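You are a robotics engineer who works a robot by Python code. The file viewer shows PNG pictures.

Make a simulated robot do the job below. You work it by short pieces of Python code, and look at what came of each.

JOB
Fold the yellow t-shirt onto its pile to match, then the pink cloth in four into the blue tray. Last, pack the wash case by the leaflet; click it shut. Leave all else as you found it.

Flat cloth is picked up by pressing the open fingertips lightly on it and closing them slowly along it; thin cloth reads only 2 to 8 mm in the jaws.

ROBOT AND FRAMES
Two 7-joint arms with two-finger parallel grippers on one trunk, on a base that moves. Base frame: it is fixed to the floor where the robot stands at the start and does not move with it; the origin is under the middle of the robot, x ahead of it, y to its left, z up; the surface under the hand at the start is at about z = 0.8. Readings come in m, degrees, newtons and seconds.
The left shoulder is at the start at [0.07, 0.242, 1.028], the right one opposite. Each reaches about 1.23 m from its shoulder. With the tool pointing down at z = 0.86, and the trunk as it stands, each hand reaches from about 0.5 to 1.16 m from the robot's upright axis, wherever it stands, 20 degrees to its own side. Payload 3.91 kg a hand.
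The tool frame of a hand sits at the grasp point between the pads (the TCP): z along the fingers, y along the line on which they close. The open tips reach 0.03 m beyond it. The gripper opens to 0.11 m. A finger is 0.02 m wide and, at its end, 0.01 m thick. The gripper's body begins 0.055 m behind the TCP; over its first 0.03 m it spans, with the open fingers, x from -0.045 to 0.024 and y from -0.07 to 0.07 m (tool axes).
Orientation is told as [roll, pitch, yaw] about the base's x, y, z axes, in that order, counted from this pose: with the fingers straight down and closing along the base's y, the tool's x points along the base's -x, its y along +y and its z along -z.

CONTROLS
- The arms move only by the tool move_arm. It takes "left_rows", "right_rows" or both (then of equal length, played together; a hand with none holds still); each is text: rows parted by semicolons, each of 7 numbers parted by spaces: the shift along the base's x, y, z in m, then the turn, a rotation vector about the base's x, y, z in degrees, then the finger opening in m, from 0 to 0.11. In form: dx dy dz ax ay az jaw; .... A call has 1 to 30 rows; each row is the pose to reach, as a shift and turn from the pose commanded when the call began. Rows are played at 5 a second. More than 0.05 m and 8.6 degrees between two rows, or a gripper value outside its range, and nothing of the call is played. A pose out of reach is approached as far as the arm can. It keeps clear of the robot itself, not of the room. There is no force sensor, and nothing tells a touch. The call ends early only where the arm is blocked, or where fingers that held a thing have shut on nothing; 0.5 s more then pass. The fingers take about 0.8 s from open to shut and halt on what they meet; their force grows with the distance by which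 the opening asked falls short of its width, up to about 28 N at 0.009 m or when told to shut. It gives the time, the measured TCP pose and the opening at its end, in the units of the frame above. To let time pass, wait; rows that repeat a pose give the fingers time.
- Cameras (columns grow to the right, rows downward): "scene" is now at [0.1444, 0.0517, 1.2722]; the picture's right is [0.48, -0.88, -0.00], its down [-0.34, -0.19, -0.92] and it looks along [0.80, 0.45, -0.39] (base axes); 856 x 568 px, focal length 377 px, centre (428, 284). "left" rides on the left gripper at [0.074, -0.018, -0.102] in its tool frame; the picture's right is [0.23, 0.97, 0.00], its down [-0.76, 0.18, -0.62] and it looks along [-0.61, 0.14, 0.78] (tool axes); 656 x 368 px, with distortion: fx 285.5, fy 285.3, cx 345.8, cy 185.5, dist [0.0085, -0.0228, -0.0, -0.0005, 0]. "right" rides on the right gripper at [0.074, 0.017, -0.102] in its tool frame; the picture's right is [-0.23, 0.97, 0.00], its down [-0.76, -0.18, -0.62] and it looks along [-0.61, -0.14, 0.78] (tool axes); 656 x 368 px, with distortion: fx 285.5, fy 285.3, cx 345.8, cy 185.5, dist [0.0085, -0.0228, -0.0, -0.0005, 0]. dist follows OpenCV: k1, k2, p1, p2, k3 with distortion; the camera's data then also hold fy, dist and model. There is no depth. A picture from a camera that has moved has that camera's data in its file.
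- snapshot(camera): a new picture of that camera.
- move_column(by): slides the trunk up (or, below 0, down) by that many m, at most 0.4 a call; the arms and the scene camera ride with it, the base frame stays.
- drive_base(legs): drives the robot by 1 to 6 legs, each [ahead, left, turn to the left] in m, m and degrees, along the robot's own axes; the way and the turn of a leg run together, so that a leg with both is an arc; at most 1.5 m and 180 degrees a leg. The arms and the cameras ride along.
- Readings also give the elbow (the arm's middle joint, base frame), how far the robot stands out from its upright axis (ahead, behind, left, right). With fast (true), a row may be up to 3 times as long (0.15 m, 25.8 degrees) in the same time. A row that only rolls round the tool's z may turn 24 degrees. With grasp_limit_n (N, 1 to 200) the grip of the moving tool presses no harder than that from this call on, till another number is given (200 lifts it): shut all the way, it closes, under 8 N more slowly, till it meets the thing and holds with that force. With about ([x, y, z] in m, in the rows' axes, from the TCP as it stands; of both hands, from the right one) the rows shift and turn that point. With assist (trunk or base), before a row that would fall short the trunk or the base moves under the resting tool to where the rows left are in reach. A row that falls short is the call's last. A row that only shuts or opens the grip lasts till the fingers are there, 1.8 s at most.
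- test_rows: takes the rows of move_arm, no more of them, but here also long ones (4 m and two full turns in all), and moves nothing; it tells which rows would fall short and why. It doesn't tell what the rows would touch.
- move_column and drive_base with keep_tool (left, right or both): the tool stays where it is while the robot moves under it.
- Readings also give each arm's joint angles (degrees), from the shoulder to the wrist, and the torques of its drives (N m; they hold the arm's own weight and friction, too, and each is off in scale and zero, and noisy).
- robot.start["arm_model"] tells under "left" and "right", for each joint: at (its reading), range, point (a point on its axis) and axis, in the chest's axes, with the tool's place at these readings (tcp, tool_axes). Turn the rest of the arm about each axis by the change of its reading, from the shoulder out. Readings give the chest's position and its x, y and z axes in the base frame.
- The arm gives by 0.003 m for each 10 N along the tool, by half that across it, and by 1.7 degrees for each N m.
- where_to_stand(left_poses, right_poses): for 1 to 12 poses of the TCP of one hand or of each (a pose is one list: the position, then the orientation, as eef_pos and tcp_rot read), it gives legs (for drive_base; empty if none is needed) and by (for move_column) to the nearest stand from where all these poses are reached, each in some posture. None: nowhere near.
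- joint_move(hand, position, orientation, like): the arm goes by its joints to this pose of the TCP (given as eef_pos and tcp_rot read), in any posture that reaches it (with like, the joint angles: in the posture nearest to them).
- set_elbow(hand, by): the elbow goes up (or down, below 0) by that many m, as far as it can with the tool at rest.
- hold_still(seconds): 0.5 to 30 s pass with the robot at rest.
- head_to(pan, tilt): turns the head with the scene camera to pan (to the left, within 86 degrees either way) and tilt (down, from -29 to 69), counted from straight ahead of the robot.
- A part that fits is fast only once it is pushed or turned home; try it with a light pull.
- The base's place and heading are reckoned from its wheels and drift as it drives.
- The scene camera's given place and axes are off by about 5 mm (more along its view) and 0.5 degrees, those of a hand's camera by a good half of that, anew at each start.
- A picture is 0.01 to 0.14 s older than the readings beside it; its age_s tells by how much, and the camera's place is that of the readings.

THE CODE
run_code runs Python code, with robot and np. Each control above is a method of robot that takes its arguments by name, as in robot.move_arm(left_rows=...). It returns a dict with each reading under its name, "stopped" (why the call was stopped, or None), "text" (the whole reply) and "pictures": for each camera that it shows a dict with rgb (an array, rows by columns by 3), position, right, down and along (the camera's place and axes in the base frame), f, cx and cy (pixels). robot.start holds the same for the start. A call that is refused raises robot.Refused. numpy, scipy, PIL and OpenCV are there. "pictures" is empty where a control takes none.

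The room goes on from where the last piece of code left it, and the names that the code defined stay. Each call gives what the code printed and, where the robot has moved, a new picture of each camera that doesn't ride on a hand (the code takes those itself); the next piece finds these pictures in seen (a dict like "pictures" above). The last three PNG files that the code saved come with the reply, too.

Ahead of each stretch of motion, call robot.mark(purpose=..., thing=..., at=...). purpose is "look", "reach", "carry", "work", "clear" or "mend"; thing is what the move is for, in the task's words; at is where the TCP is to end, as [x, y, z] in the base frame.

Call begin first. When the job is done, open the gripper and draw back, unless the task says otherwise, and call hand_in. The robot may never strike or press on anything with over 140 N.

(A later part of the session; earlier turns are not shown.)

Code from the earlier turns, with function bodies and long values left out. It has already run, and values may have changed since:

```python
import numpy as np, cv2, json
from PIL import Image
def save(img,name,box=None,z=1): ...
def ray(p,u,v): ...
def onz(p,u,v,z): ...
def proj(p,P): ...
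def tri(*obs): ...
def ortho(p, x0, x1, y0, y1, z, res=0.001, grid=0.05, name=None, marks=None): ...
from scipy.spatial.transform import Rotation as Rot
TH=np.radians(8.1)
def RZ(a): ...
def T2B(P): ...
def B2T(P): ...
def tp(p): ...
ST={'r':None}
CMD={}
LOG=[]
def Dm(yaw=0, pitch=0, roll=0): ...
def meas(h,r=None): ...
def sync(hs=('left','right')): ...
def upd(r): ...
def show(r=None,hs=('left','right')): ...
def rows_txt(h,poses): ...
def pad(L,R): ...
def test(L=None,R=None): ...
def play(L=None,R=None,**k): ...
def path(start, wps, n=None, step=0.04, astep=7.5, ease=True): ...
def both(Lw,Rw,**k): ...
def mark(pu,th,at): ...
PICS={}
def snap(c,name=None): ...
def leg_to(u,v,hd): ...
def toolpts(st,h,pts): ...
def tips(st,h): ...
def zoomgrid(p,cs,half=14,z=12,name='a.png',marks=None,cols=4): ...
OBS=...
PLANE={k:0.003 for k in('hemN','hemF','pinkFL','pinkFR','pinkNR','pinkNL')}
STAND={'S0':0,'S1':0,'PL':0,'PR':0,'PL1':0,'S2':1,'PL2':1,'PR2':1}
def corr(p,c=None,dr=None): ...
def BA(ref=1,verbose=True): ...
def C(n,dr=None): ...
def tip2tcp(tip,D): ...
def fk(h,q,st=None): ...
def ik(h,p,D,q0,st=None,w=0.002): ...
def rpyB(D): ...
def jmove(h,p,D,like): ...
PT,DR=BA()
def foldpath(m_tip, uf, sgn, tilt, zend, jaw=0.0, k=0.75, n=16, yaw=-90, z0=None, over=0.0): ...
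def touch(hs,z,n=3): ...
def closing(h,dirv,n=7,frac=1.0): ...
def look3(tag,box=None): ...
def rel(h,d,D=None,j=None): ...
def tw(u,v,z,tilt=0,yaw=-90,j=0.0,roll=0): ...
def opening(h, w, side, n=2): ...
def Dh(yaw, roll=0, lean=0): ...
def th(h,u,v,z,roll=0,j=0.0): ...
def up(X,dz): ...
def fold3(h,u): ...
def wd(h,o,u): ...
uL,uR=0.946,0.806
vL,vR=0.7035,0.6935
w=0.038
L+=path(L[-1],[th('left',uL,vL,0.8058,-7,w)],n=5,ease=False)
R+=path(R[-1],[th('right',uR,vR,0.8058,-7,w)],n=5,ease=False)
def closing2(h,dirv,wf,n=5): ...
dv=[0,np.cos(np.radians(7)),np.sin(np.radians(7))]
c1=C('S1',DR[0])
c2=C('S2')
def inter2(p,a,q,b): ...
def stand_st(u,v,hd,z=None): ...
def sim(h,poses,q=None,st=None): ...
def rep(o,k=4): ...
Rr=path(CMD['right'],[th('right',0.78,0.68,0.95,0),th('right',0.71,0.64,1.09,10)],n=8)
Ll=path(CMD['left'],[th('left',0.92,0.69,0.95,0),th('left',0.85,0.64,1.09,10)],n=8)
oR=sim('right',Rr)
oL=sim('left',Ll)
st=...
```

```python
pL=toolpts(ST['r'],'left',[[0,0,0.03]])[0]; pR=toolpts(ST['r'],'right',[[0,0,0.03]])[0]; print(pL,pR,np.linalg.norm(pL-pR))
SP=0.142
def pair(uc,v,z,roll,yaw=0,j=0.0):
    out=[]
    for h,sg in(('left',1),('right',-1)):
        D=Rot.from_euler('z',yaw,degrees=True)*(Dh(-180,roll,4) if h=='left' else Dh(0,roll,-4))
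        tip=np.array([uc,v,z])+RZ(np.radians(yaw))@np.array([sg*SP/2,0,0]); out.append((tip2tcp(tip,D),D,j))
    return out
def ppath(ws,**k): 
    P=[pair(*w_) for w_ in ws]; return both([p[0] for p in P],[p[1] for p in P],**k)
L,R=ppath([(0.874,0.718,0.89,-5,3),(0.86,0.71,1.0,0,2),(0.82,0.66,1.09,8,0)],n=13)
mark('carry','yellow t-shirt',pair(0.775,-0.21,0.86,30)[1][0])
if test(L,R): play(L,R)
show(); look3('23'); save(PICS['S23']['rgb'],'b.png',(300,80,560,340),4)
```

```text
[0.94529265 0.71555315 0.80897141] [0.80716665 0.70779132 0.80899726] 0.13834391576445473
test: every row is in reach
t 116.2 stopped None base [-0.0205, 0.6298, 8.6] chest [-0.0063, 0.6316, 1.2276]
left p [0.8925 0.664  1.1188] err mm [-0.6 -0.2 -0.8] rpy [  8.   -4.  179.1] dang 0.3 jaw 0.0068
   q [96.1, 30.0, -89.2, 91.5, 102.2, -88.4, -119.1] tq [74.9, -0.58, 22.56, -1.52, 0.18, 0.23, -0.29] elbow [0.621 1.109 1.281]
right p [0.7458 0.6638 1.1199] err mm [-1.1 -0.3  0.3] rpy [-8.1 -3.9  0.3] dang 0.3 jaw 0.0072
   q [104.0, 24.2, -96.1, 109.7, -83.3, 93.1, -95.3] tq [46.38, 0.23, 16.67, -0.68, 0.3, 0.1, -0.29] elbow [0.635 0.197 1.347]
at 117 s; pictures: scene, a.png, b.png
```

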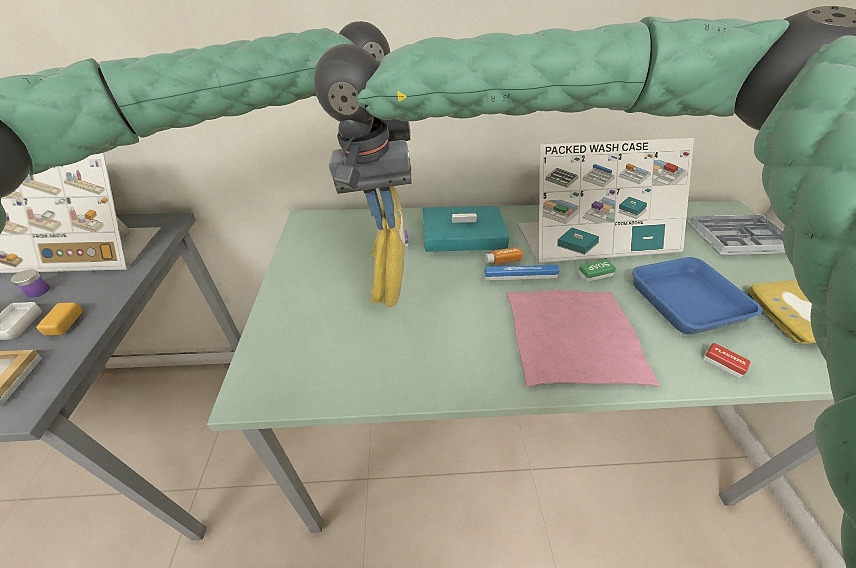

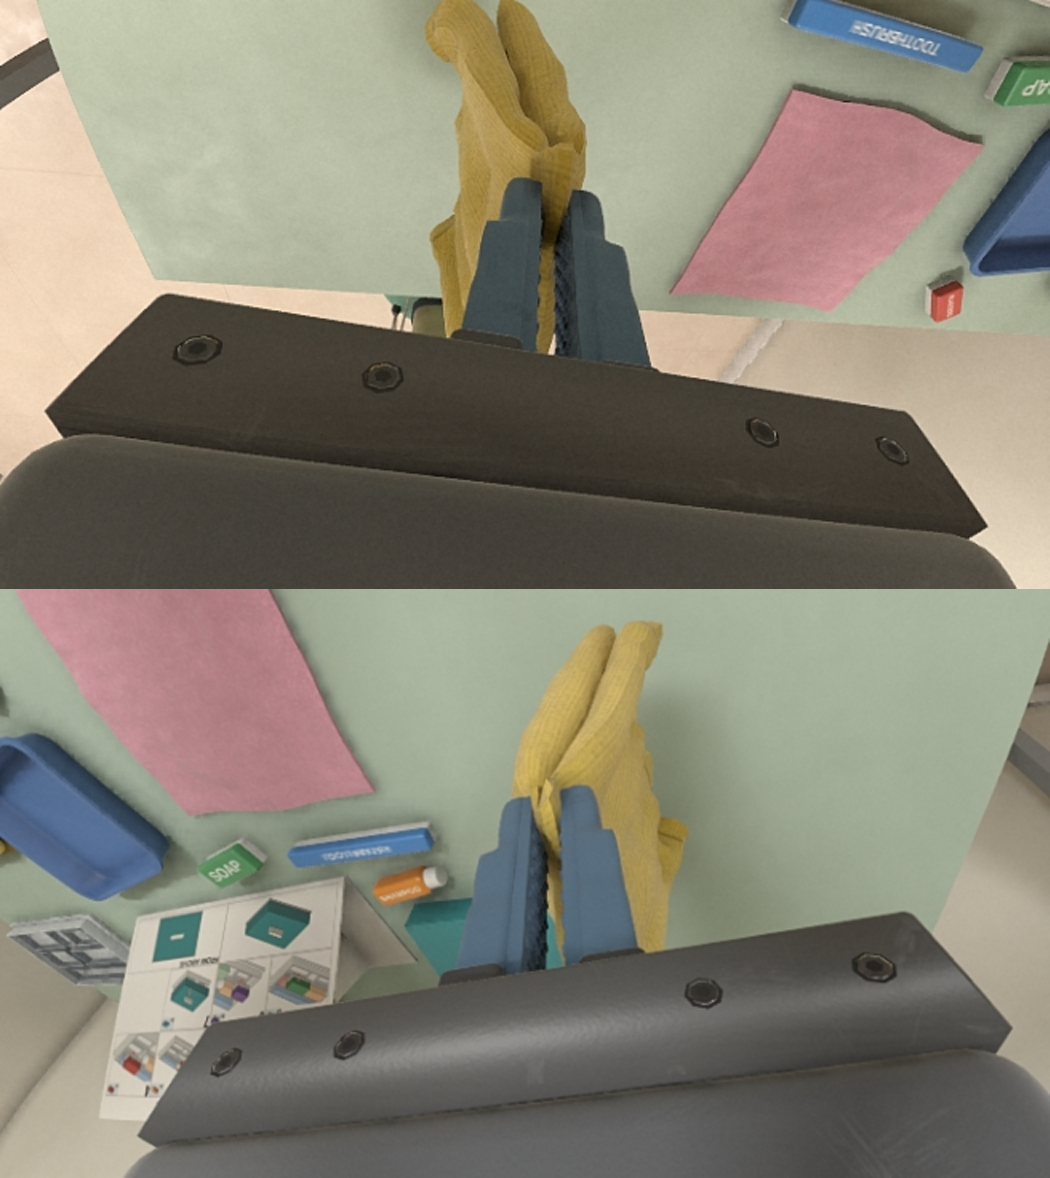

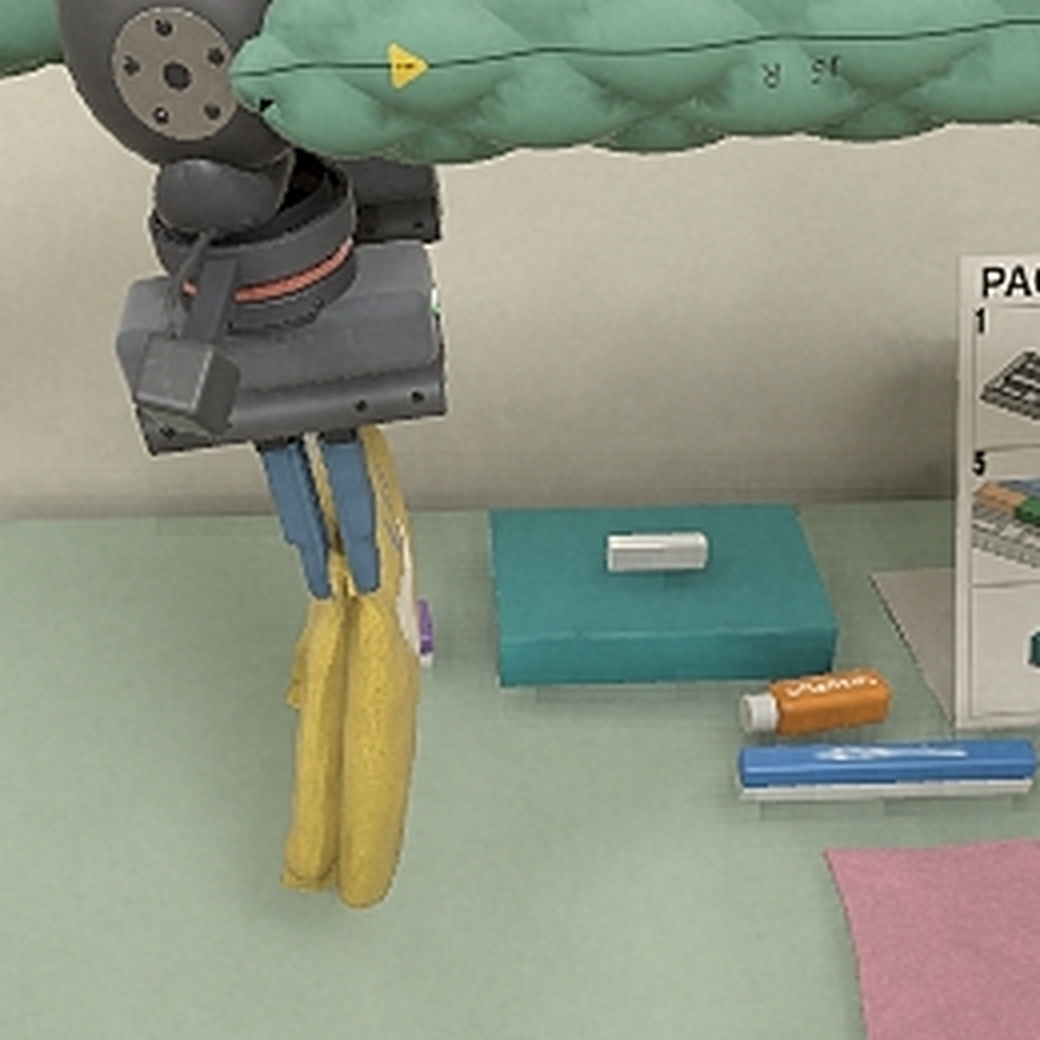

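```python
def onu(p,a,b,u):
    d=ray(p,a,b)[0]; o=p['position']; return o+d*(u-o[0])/d[0]
print(onu(C('S23'),391,306,0.732),onu(C('S23'),376,301.5,0.732),onu(C('S23'),373.5,256.5,0.905))
def onv(p,a,b,v):
    d=ray(p,a,b)[0]; o=p['position']; return o+d*(v-o[1])/d[1]
r=upd(robot.set_elbow(hand='right',by=0.16)); print(r['text'][:80]); sync(); show()
stand=(0.03,0.21,-25); st=stand_st(*stand)
for h,i in(('left',0),('right',1)):
    q=ST['r'][h+'_joint angles']; p,D,pts=fk(h,q,st); print(h,p.round(3),pts[3].round(3))
    X=path((p,D,0),[pair(0.775,-0.43,1.06,20)[i],pair(0.775,-0.33,0.97,25)[i],pair(0.775,-0.21,0.86,30)[i]],n=12); rep(sim(h,X,q,st),4)
```

```text
[0.732      0.66110131 0.91244318] [0.732      0.68916391 0.92588401] [0.905      0.70685227 0.89918817]
time: 118.8
left_eef_pos: [0.7908, 0.783, 1.1184]
left_tcp_rot: [8.0, -4.1, -172
t 118.8 stopped None base [-0.0205, 0.6298, 8.6] chest [-0.0064, 0.6319, 1.2286]
left p [0.8932 0.6638 1.1184] err mm [0. 0. 0.] rpy [  8.   -4.1 179.1] dang 0.0 jaw 0.0068
   q [96.0, 29.9, -89.2, 91.3, 102.2, -88.4, -119.1] tq [77.36, -1.56, 25.06, -0.86, 0.28, 0.17, -0.03] elbow [0.621 1.109 1.281]
right p [0.7465 0.6639 1.1196] err mm [0. 0. 0.] rpy [-8.1 -3.8  0.2] dang 0.0 jaw 0.0072
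   q [124.4, 18.0, -119.7, 109.7, -68.9, 72.0, -100.5] tq [42.18, 1.42, 12.36, -6.19, 0.26, 0.18, 0.26] elbow [0.584 0.249 1.511]
left [ 0.782 -0.112  1.126] [0.74  0.401 1.281]
   [  96.   26.  -89.   87.  102.  -88. -118.] 0.0 [0.739 0.366 1.283]
   [  95.   11.  -89.   66.  102.  -85. -117.] 0.0 [0.713 0.223 1.276]
   [  93.   -3.  -88.   43.  101.  -79. -116.] 0.0 [0.66  0.107 1.259]
   [  88.    8.  -89.   59.   98.  -68. -106.] 0.0 [0.705 0.196 1.213]
   [  82.   21.  -90.   75.   94.  -59. -104.] 0.0 [0.732 0.316 1.16 ]
   [  78.   27.  -91.   81.   92.  -54. -105.] 0.0 [0.733 0.379 1.129]
   [  78.   27.  -91.   81.   92.  -54. -105.] 0.0 [0.733 0.379 1.129]
right [ 0.649 -0.049  1.125] [ 0.336 -0.359  1.508]
   [ 125.   21. -121.  110.  -70.   73. -105.] 0.0 [ 0.315 -0.382  1.506]
   [ 124.   31. -126.  105.  -75.   75. -124.] 0.0 [ 0.256 -0.448  1.48 ]
   [ 123.   36. -130.   96.  -82.   75. -145.] 0.0 [ 0.229 -0.479  1.452]
   [ 121.   34. -132.   97.  -89.   72. -150.] 0.0 [ 0.245 -0.477  1.44 ]
   [ 114.   24. -133.  102.  -96.   71. -131.] 0.0 [ 0.335 -0.424  1.412]
   [ 110.   17. -134.  102. -100.   72. -122.] 0.0 [ 0.392 -0.38   1.38 ]
   [ 109.   15. -134.  102. -100.   72. -120.] 0.0 [ 0.403 -0.37   1.372]
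at 119 s; pictures: scene
```

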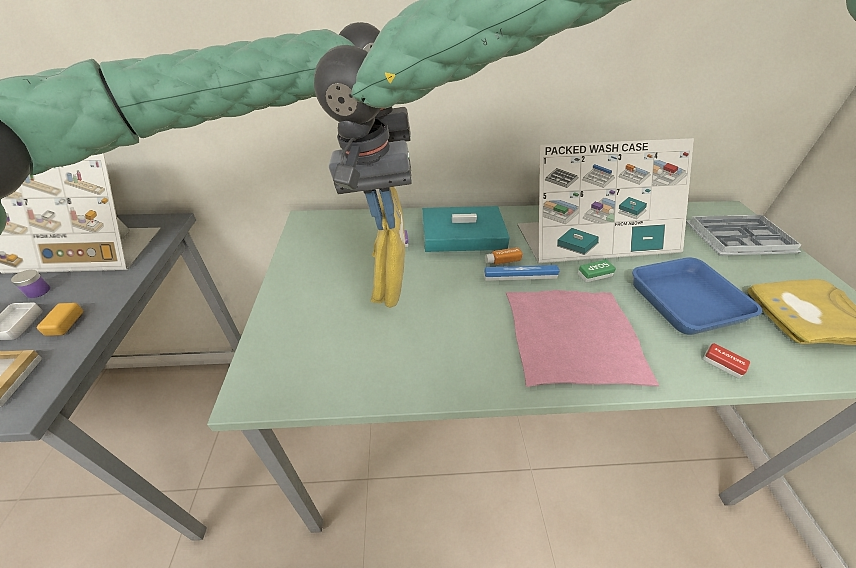

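```python
snap('scene','S24')
lg=leg_to(0.03,0.22,-25); print(lg)
r=upd(robot.drive_base(legs=[lg])); print(r['text'][:60]); sync(); show()
look3('25')
ortho(C('S25'),0.55,1.25,-0.55,0.45,0.833,res=0.0008,name='b.png');
```

```text
[0.0491, -0.4087, -25.5]
time: 122.6
left_eef_pos: [0.7916, -0.0055, 1.1189]
left_tcp
t 122.6 stopped None base [-0.0016, 0.2159, -18.2] chest [0.0107, 0.2138, 1.2286]
left p [ 0.7829 -0.117   1.1189] err mm [0. 0. 0.] rpy [  8.4  -4.1 152.8] dang 0.0 jaw 0.0068
   q [95.9, 30.1, -89.1, 91.4, 102.3, -88.3, -119.1] tq [76.57, -2.63, 22.1, -1.36, 0.15, 0.15, -0.2] elbow [0.737 0.4   1.28 ]
right p [ 0.6513 -0.0514  1.1199] err mm [0. 0. 0.] rpy [ -8.3  -3.8 -26.1] dang 0.0 jaw 0.0068
   q [124.4, 17.9, -119.6, 109.7, -68.9, 72.1, -100.6] tq [43.56, 2.37, 14.31, -6.61, 0.31, 0.0, 0.01] elbow [ 0.321 -0.353  1.511]
at 124 s; pictures: scene, a.png, b.png
```

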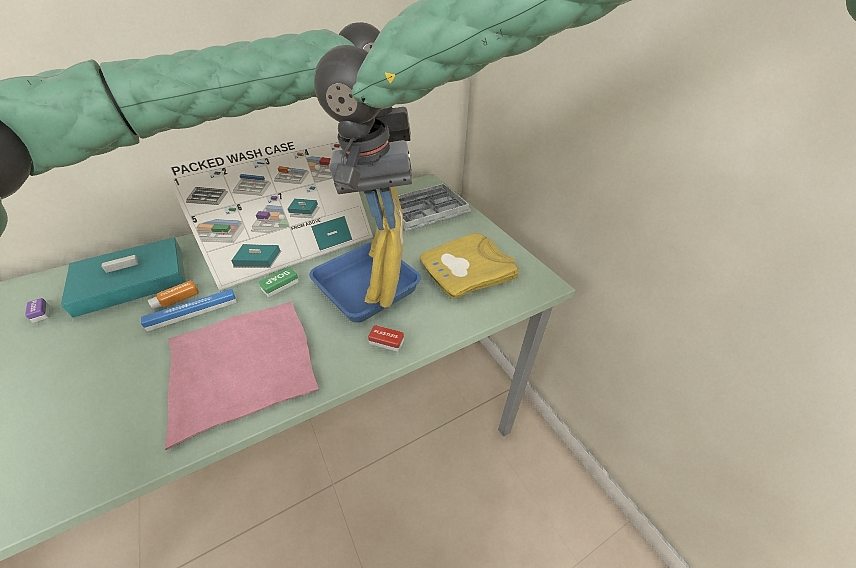

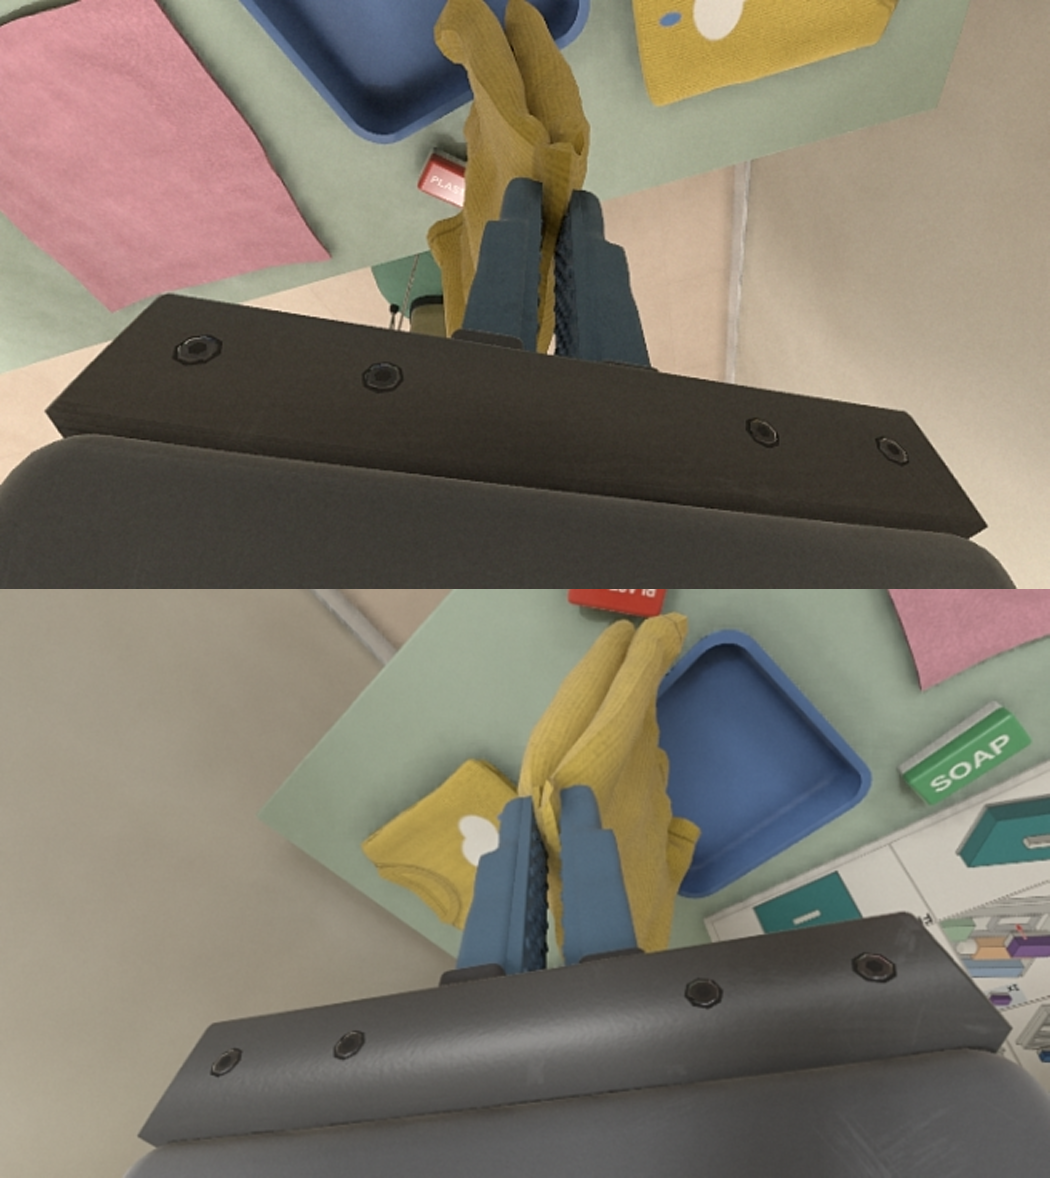

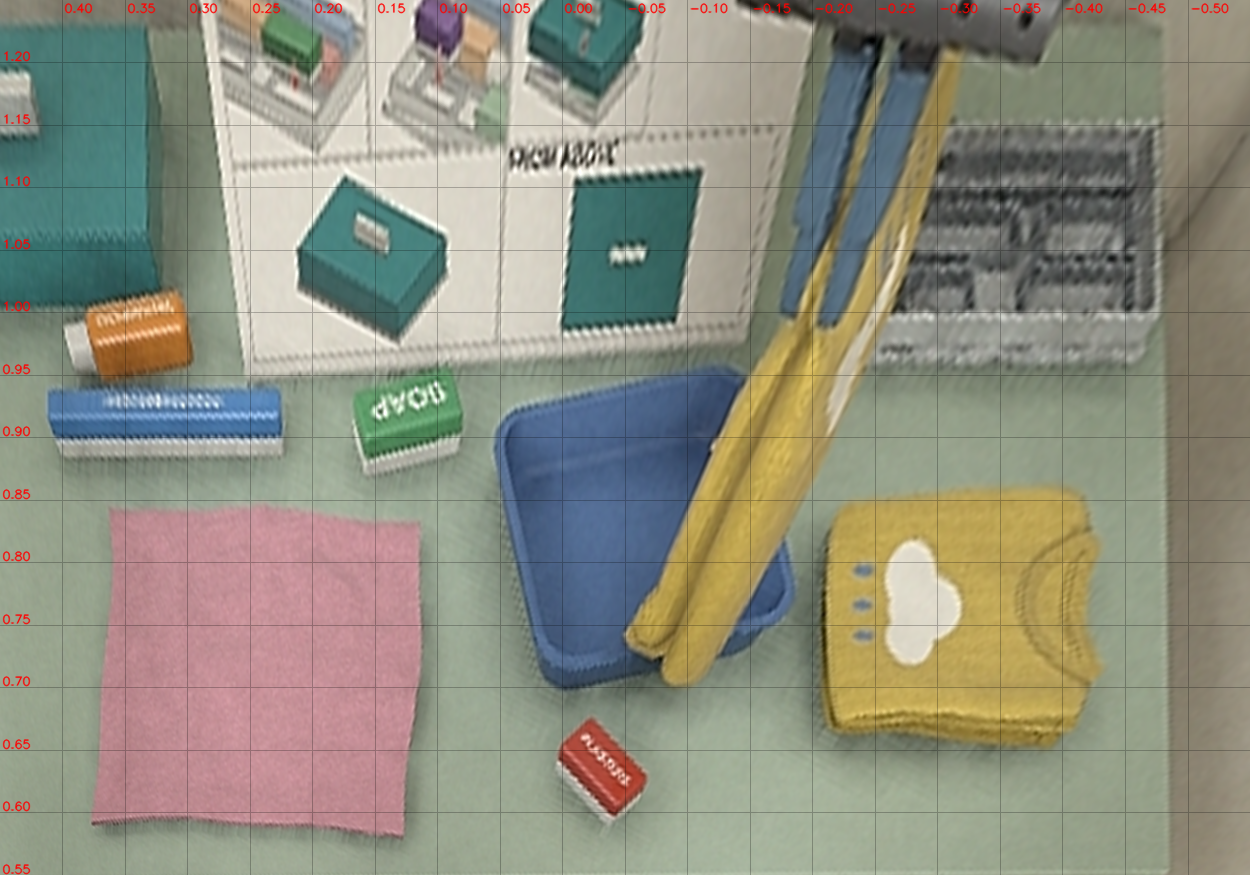

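```python
NEW=[('pinkNL','S25',(165.5,447)),('pinkNR','S25',(318.5,388)),('pinkFR','S25',(293,302.5)),('pinkFL','S25',(169.5,339)),
 ('drop2','S25',tuple(proj(C('S25'),[0.766,-0.240,0.833]))),('drop3','S25',tuple(proj(C('S25'),[0.742,-0.241,0.833]))),
 ('pinkNL','PL25',(70,194.5)),('pinkNR','PL25',(205.5,161)),('drop3','PL25',(419,11.5)),('pinkFR','PR25',(576,62.5)),
 ('tabNR','S25',(575,292)),('tabNR','PL25',(585,67)),('tabNR','PR25',(161,144)),('tabNR','S1',(583,330)),
 ('pinkNL','PL23',(418,183)),('pinkFL','PL23',(496,55)),('pinkFR','PL23',(613,90)),('pinkNR','PL23',(519,193.5)),('pinkFL','PR23',(233,126)),('pinkFR','PR23',(118,141))]
zoomgrid([PICS[n] for k,n,uv in NEW],[uv for k,n,uv in NEW],half=11,z=12,name='a.png',cols=5)
```

```text
at 124 s; pictures: a.png
```

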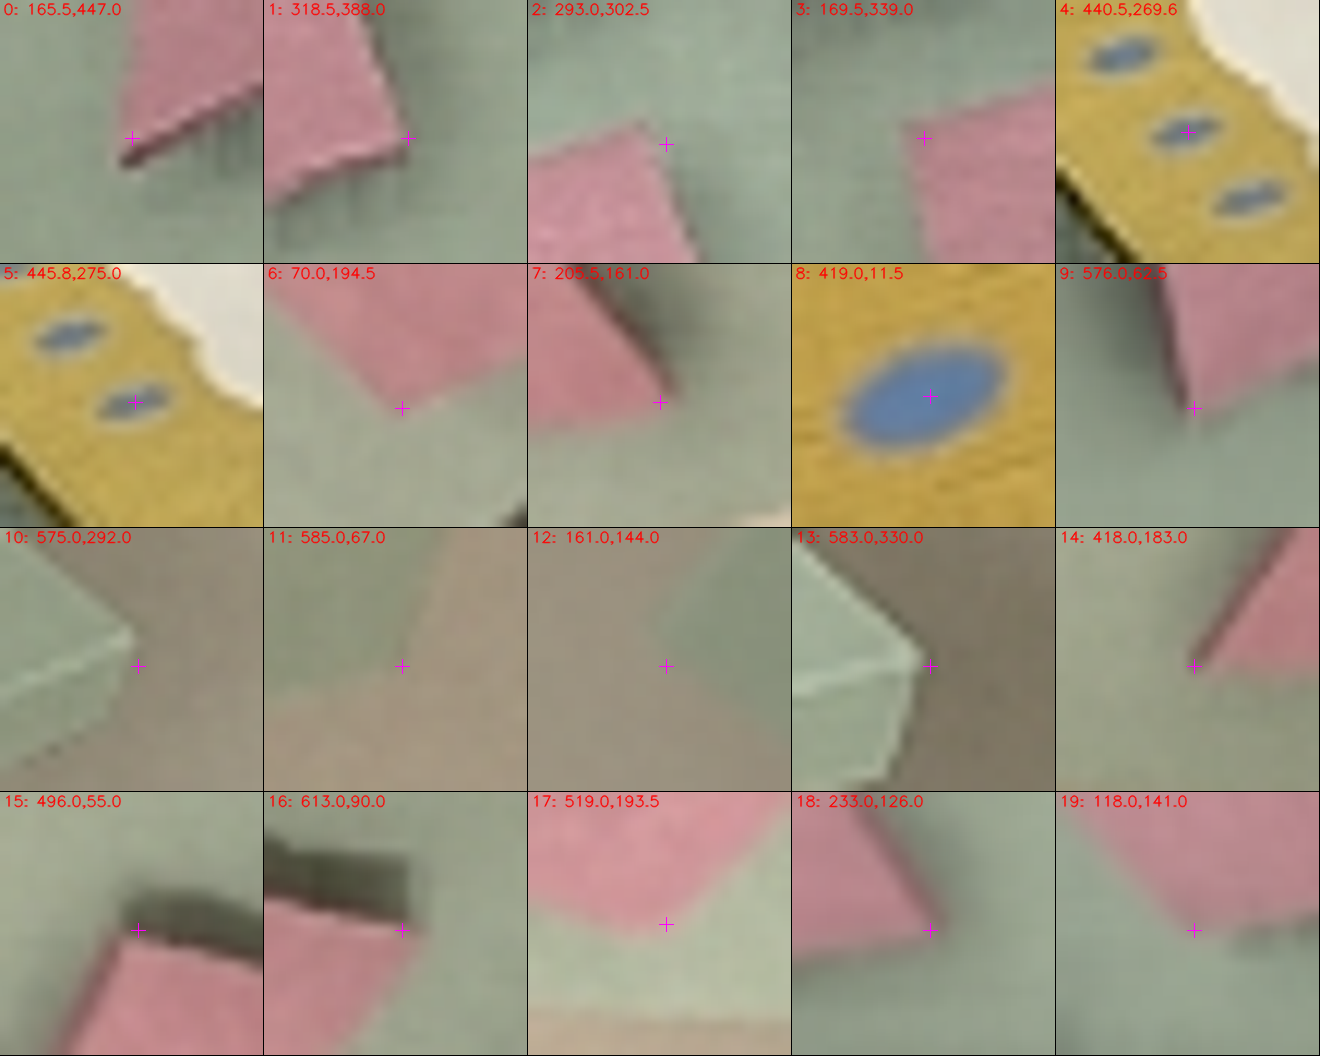

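```python
cor=[(-1.1,1.4),(0,0.4),(-1.9,-1.9),(-1.8,-1.1),(-0.3,0),(-0.2,0),(-0.5,0.8),(1.2,0.6),(-0.5,0),(0.1,1.0),(-0.2,-2.5),(0,0),(-1.7,-2.3),(-0.3,-0.6),(0.3,0.2),(-1.1,0.6),(1.6,0.3),(-1.6,1.4),(0.7,0),(0,0.4)]
for (k,n,uv),c in zip(NEW,cor): OBS.setdefault(k,{})[n]=(uv[0]+c[0],uv[1]+c[1])
PLANE['tabNR']=0.0
OBS['hemN']['PR3']=(306.5,137.5)
for k in('pinkFL','pinkFR','pinkNR','pinkNL'): PLANE[k]=0.004
STAND.update(S25=2,PL25=2,PR25=2,PL23=1,PR23=1)
PT,DR=BA(ref=2)
a=ortho(C('S25'),0.62,0.92,-0.47,-0.15,0.833,res=0.0005,grid=0.02); b=ortho(C('PR',DR[0]),0.62,0.92,-0.47,-0.15,0.833,res=0.0005,grid=0.02)
c=ortho(C('PR25'),0.62,0.92,-0.47,-0.15,0.833,res=0.0005,grid=0.02); d=ortho(C('PL25'),0.62,0.92,-0.47,-0.15,0.833,res=0.0005,grid=0.02)
Image.fromarray(np.vstack([np.hstack([a,b]),np.hstack([c,d])])).save('a.png')
print('wall',onz(C('S25'),[478,570,668],[341,450,567],0.0).round(3))
```

```text
scene [ 4.   0.8 -5.3] [-0.03  0.29 -0.58] sd [1.8 1.8 0.9] [0.13 0.12 0.06]
left [0.4 6.1 3.9] [0.05 0.3  0.16] sd [0.2 0.6 0.8] [0.1  0.06 0.07]
right [ 0.2 -0.4 -1.1] [0.16 0.13 0.17] sd [0.3 0.6 0.8] [0.12 0.09 0.08]
table 0.8012 0.0011 finger [0.0096 0.03   0.0009] screw [ 0.0235 -0.0647  0.025   0.0454] cost 44.080405642157
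{0: array([ 0.0046, -0.0007,  0.0007]), 1: array([-0.0002, -0.0111, -0.0068])}
[(('tip', 'PL2'), array([3.4, 2.2])), (('tip', 'PL2'), array([3. , 1.1])), (('tip', 'PL2'), array([2.4, 0.4])), ('pleft', array([0.1, 2. , 0.8, 0.2, 1. , 0.5]))]
hemN [0.7101 0.4341 0.8018]
pitN [0.706  0.6961 0.8014]
cuffN [0.6709 0.6808 0.8029]
colN [0.8196 0.888  0.8013]
pitF [1.0442 0.6994 0.8009]
hemF [1.0365 0.4377 0.8055]
pinkFL [0.8731 0.3742 0.8056]
pinkFR [0.8626 0.1148 0.8053]
pinkNR [0.5995 0.128  0.8061]
pinkNL [0.6105 0.3879 0.8064]
drop2 [ 0.7672 -0.2392  0.8333]
drop3 [ 0.7409 -0.2391  0.8352]
tabNR [ 0.576  -0.5208  0.7988]
wall [[ 1.047 -0.649  0.   ]
 [ 0.438 -0.658  0.   ]
 [ 0.018 -0.662  0.   ]]
at 124 s; pictures: a.png
```

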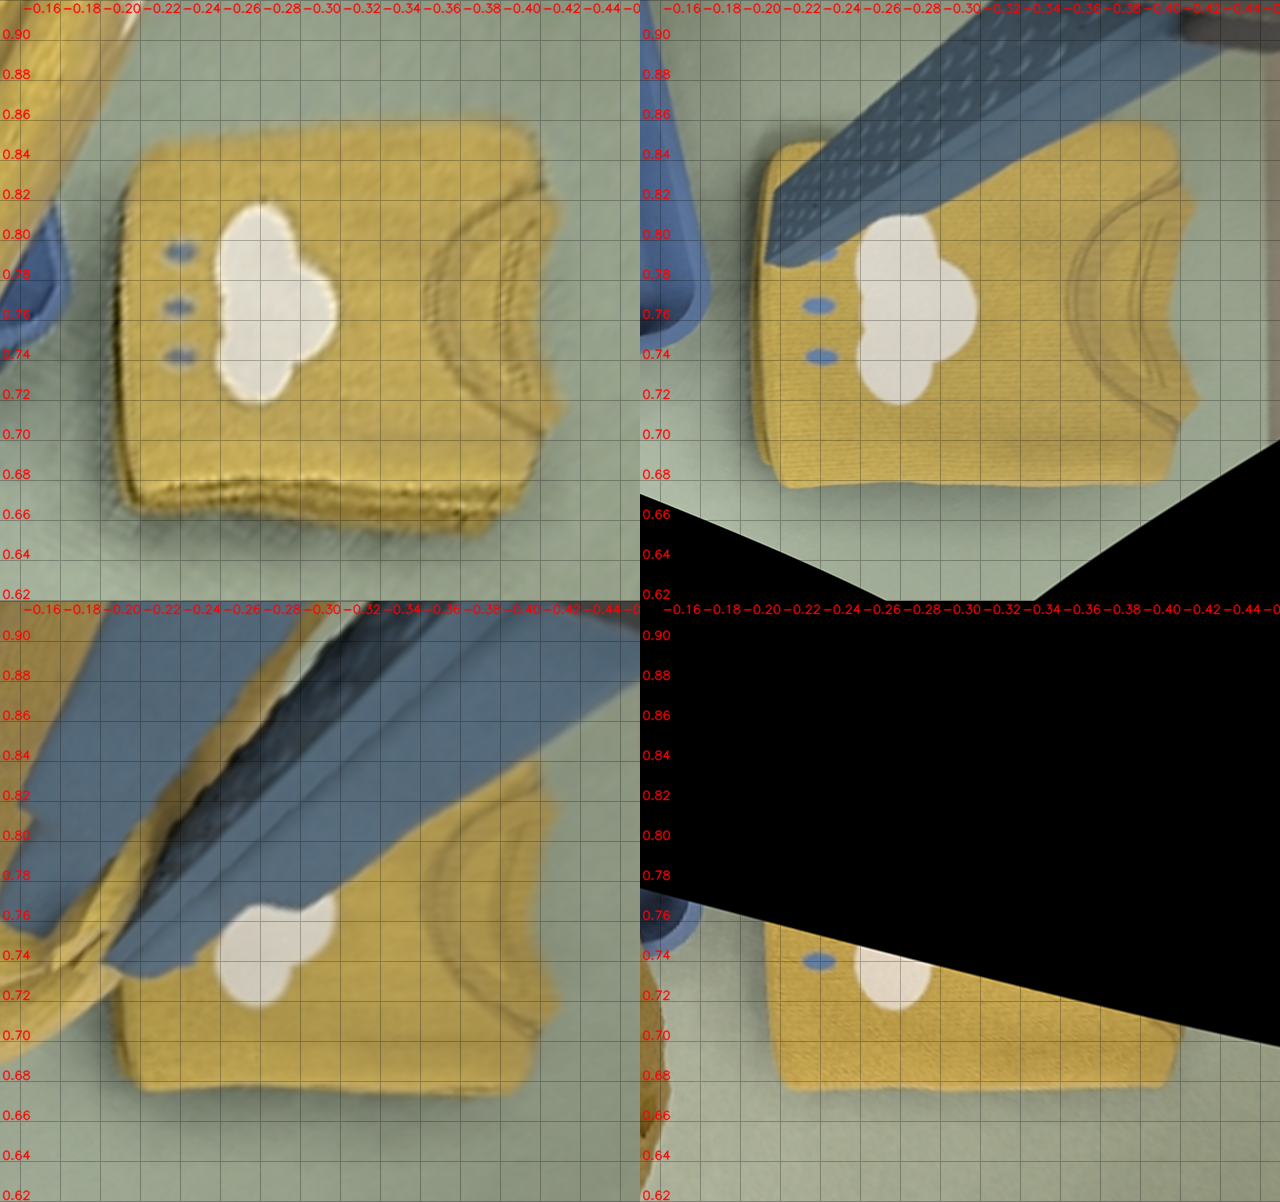

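```python
for h in('left','right'): CMD[h]=(CMD[h][0],CMD[h][1],0.0)
L,R=ppath([(0.745,-0.26,1.085,11,-12),(0.767,-0.445,1.062,14,0)],n=13)
L2=[pair(0.767,v,z,ro)[0] for v,z,ro in((-0.37,1.0,20),(-0.3,0.94,27),(-0.238,0.858,36))]; R2=[pair(0.767,v,z,ro)[1] for v,z,ro in((-0.37,1.0,20),(-0.3,0.94,27),(-0.238,0.858,36))]
rep(sim('right',R+R2),4)
if test(L+L2,R+R2): play(L,R)
show(); look3('26'); save(PICS['S26']['rgb'],'b.png',(390,100,590,320),5)
```

```text
[ 124.   19. -120.  109.  -69.   73. -104.] 0.0 [ 0.32  -0.365  1.504]
   [ 123.   27. -123.  106.  -74.   74. -121.] 0.0 [ 0.276 -0.42   1.484]
   [ 122.   35. -127.   99.  -80.   74. -145.] 0.0 [ 0.226 -0.472  1.45 ]
   [ 120.   38. -128.   92.  -82.   72. -159.] 0.0 [ 0.206 -0.493  1.426]
   [ 108.   15. -135.  102. -104.   76. -120.] 0.0 [ 0.396 -0.366  1.368]
test: every row is in reach
t 129.2 stopped None base [-0.0015, 0.2162, -18.1] chest [0.0098, 0.2057, 1.2289]
left p [ 0.8392 -0.4405  1.0903] err mm [-0.9 -2.8 -0.7] rpy [ 13.6  -3.8 179. ] dang 0.4 jaw 0.0065
   q [92.9, -8.2, -87.8, 33.9, 98.5, -81.7, -112.6] tq [89.44, 2.54, 12.41, -0.1, 0.27, 0.45, 0.09] elbow [0.622 0.065 1.258]
right p [ 0.6941 -0.4426  1.0885] err mm [ 0.2 -4.8 -2.5] rpy [-13.8  -3.9   1.1] dang 0.3 jaw 0.0068
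   q [117.3, 39.7, -124.5, 92.7, -84.8, 74.3, -158.7] tq [48.11, -5.74, 16.29, -6.34, -0.28, 0.19, -0.01] elbow [ 0.198 -0.499  1.411]
at 131 s; pictures: scene, a.png, b.png
```

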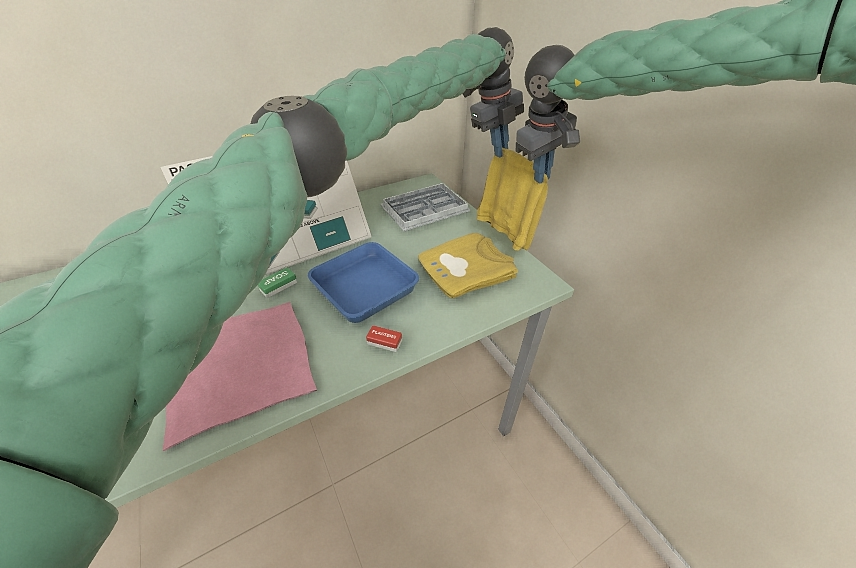

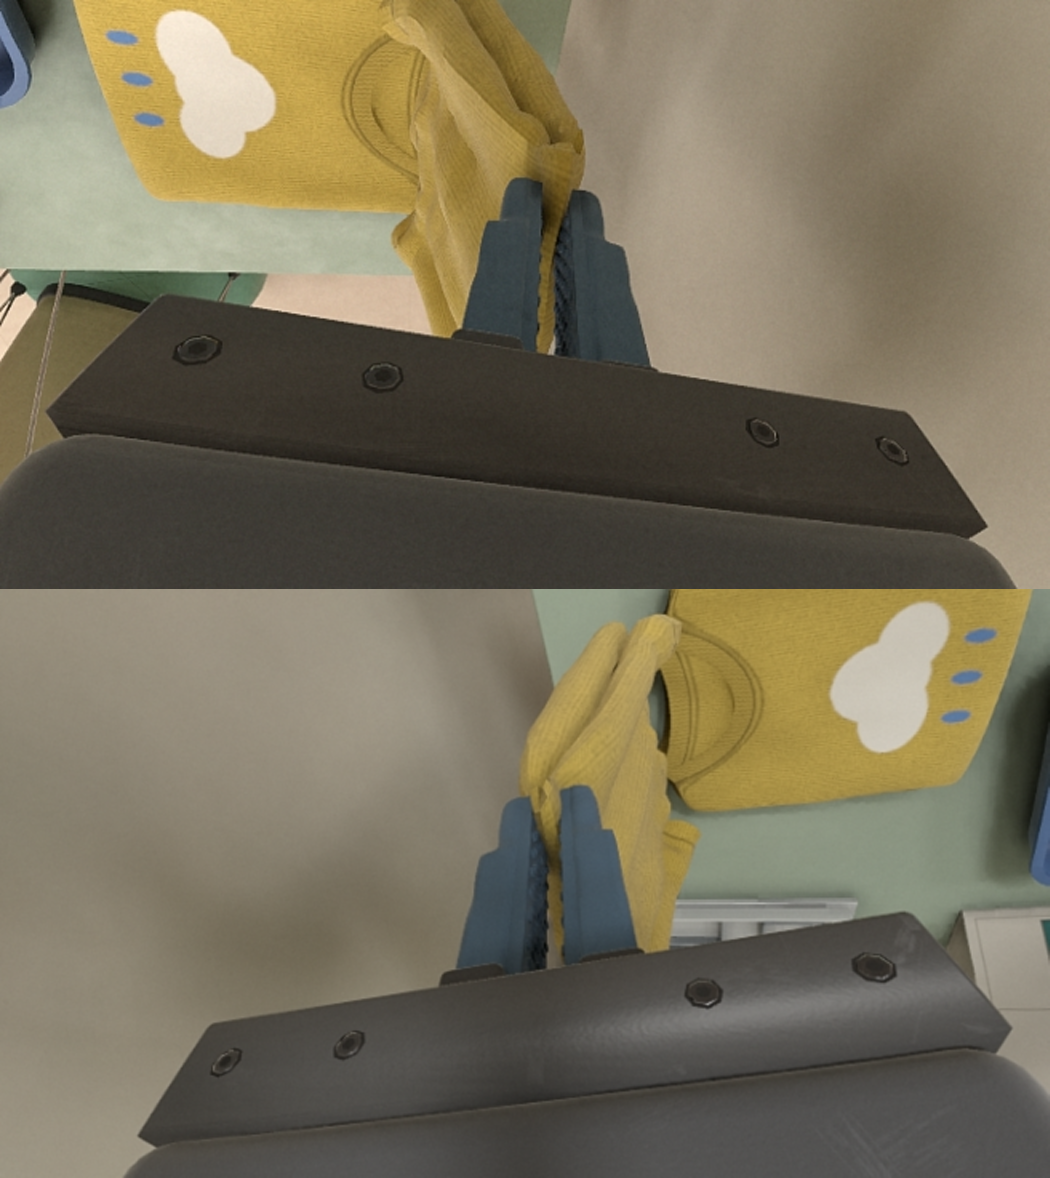

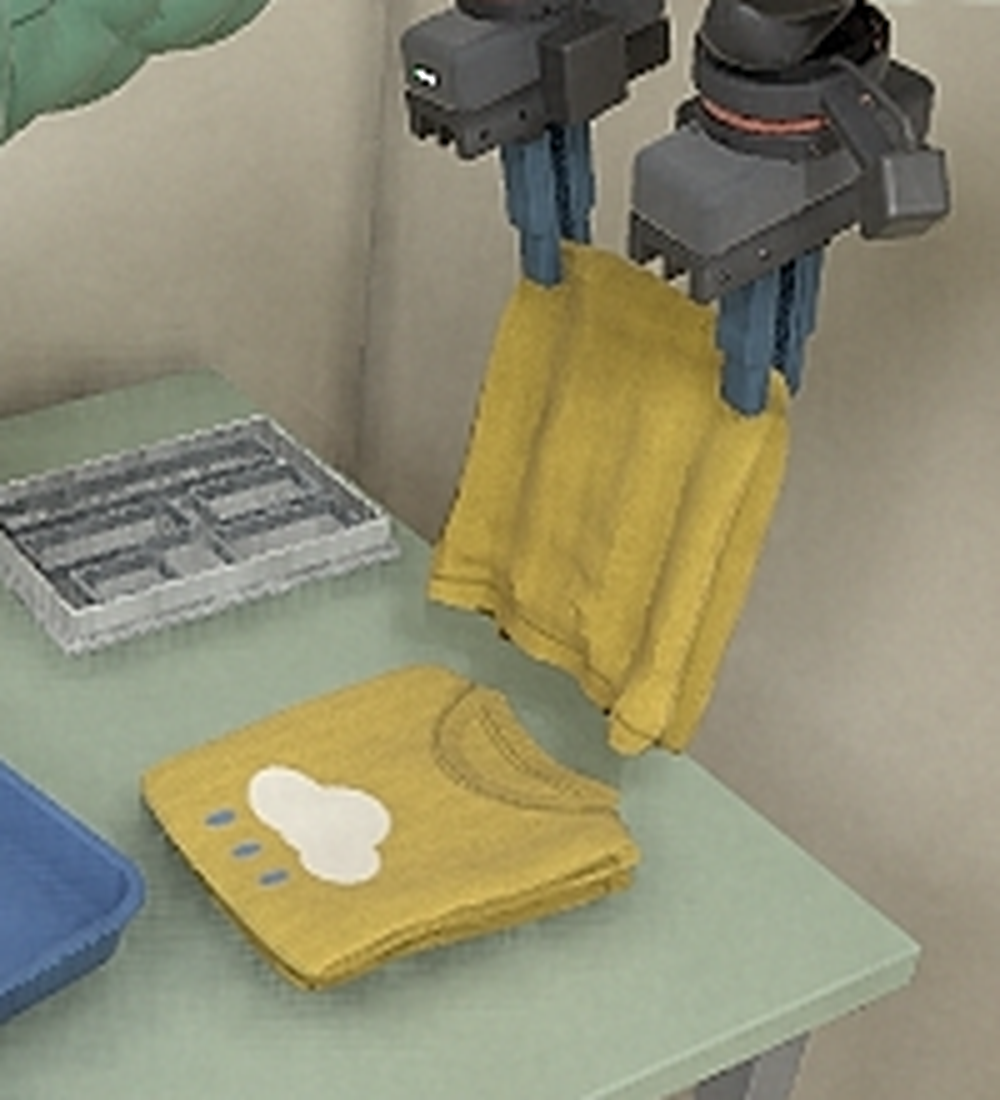

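```python
print(tri((C('S26'),475.5,219),(C('PR26'),437,148.5)))
print(tri((C('S26'),512,248.5),(C('PL26'),244.5,149.5),(C('PR26'),424.5,20)))
print(tri((C('S26'),525.5,249.5),(C('PR26'),387,21)))
print('pile collar tips',tri((C('S26'),513.5,259),(C('PR25'),226,158.5)))
print([tri((C('PL26'),a/1.6-.5,b/1.6-.5),(C('PR26'),c/1.6-.5,(d-589)/1.6-.5)) for a,b,c,d in((122,38,957,716),(137,79,966,677),(149,119,981,636))])
print(toolpts(ST['r'],'left',[[0,0,0.03]]),toolpts(ST['r'],'right',[[0,0,0.03]]))
```

```text
(array([ 0.8448095 , -0.4023473 ,  0.88113736]), [0.0059, 0.0059])
(array([ 0.69145277, -0.40226349,  0.88967539]), [0.0028, 0.0085, 0.0107])
(array([ 0.69133329, -0.44727628,  0.86977977]), [0.0018, 0.0018])
pile collar tips (array([ 0.67017274, -0.38306462,  0.86665168]), [0.0118, 0.0118])
[(array([ 0.79100229, -0.23835164,  0.83439241]), [0.0001, 0.0001]), (array([ 0.76563406, -0.23906355,  0.83209614]), [0.0003, 0.0003]), (array([ 0.73985258, -0.23900014,  0.83390566]), [0.0, 0.0])]
[[ 0.83714433 -0.44755869  1.06120528]] [[ 0.69617852 -0.44972617  1.05943344]]
at 131 s; pictures: none, as the robot has not moved
```

```python
L,R=ppath([(0.766,-0.466,1.03,14),(0.766,-0.462,1.010,15),(0.766,-0.415,1.000,18),(0.766,-0.352,0.984,22),(0.766,-0.325,0.962,24)],n=14)
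if test(L,R): play(L,R)
show(); look3('27'); save(PICS['S27']['rgb'],'b.png',(390,140,570,320),6)
```

```text
test: every row is in reach
t 135.3 stopped None base [-0.0015, 0.2163, -18.1] chest [0.0105, 0.2087, 1.2277]
left p [ 0.8379 -0.3154  0.9889] err mm [-1.2 -2.6 -0.4] rpy [ 23.8  -3.5 178.7] dang 0.4 jaw 0.0065
   q [97.9, 12.3, -110.6, 68.5, 114.1, -52.8, -105.9] tq [86.04, 0.11, 21.03, -5.0, 0.25, 0.49, 0.09] elbow [0.711 0.238 1.29 ]
right p [ 0.6936 -0.3161  0.9886] err mm [ 0.7 -3.3 -0.7] rpy [-23.8  -3.6   1.7] dang 0.3 jaw 0.0068
   q [111.0, 31.5, -124.7, 101.7, -98.6, 76.2, -137.7] tq [47.68, -2.19, 12.97, -5.04, -0.1, 0.09, 0.01] elbow [ 0.277 -0.466  1.38 ]
at 135 s; pictures: scene, a.png, b.png
```

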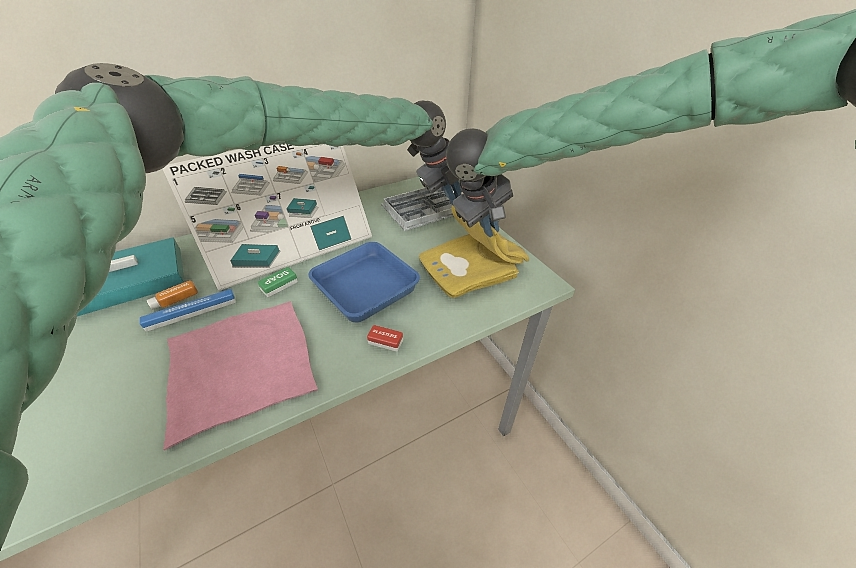

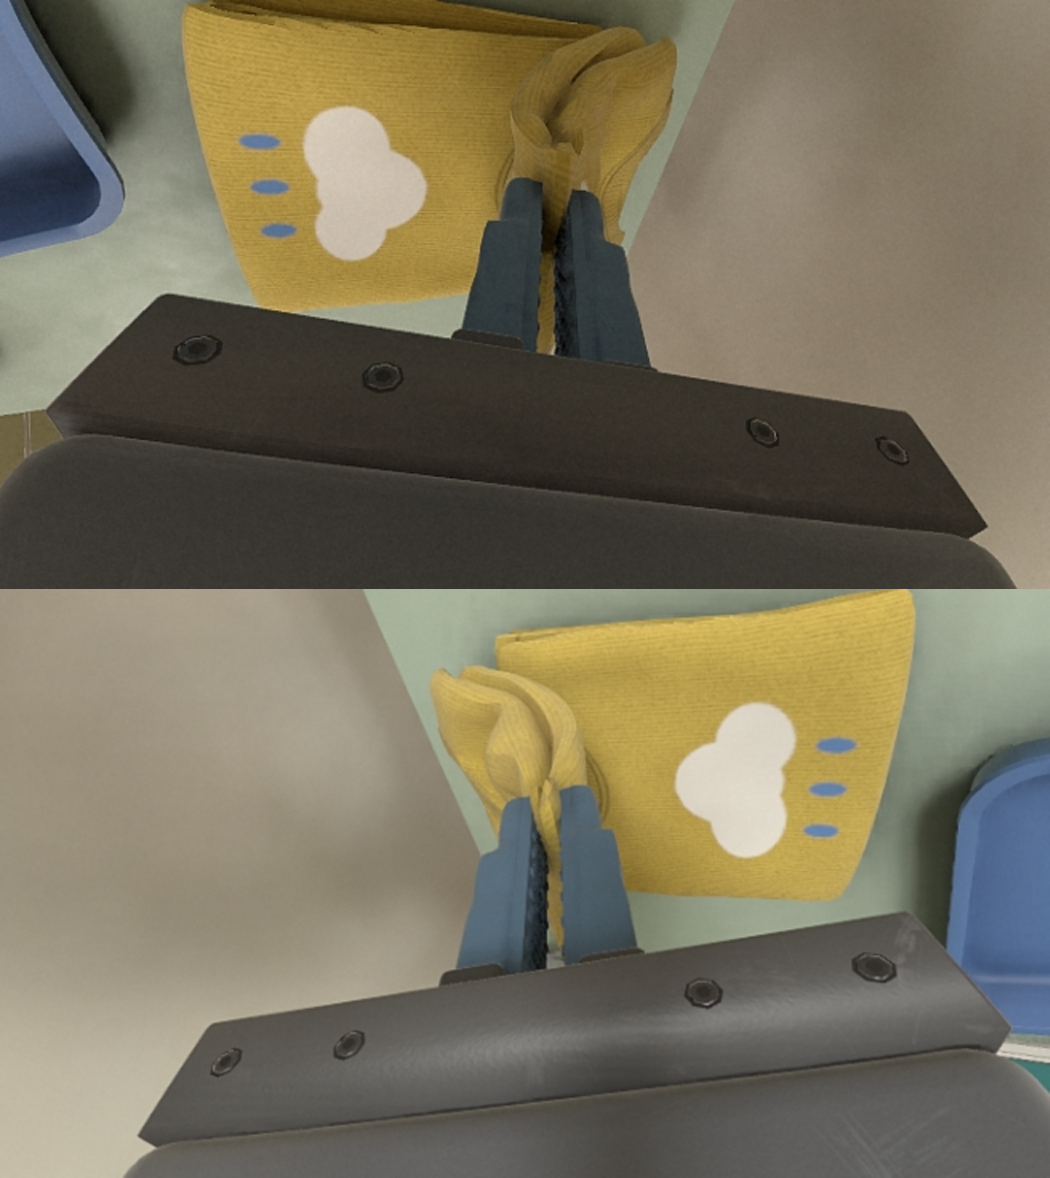

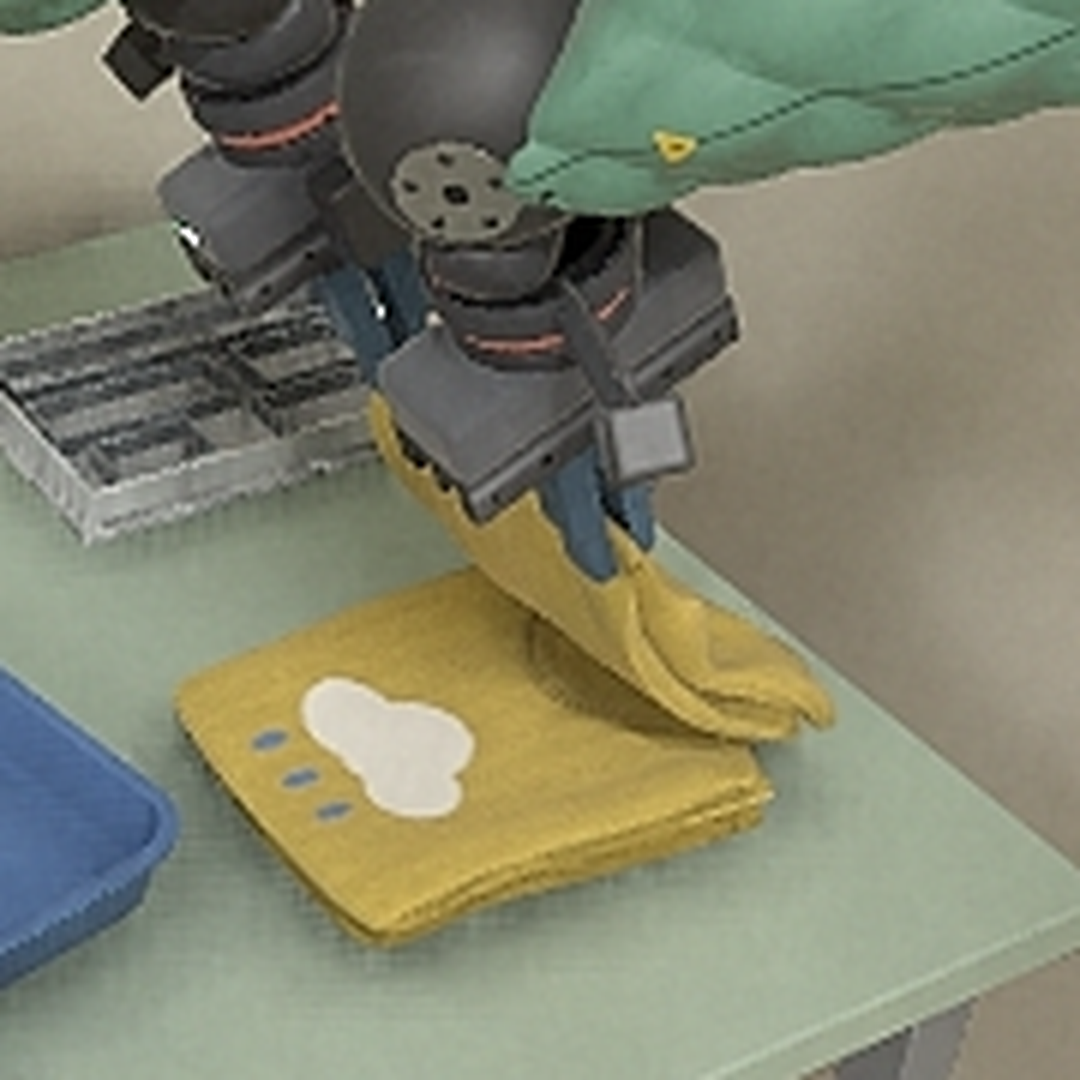

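```python
print('shoulder N',tri((C('S27'),528.3,259.5),(C('PR27'),271.5,53)))
print('hem N',tri((C('S27'),522.3,260.8),(C('PR27'),289,49)))
print('shoulder F',onz(C('PL27'),421,23.5,0.85),onz(C('PL27'),398,19,0.84))
print([tri((C('PL27'),a/1.6-.5,b/1.6-.5),(C('PR27'),c/1.6-.5,(d-589)/1.6-.5))[0].round(4) for a,b,c,d in((260,142,821,831),(270,187,828,789),(279,230,836,745))])
```

```text
shoulder N (array([ 0.68468185, -0.45310095,  0.84056849]), [0.0002, 0.0002])
hem N (array([ 0.68033963, -0.4270022 ,  0.84886034]), [0.0008, 0.0008])
shoulder F [ 0.86628467 -0.43903481  0.85      ] [ 0.86450437 -0.42176186  0.84      ]
[array([ 0.7913, -0.2385,  0.8348]), array([ 0.7655, -0.2388,  0.8324]), array([ 0.7396, -0.2391,  0.8339])]
at 135 s; pictures: none, as the robot has not moved
```

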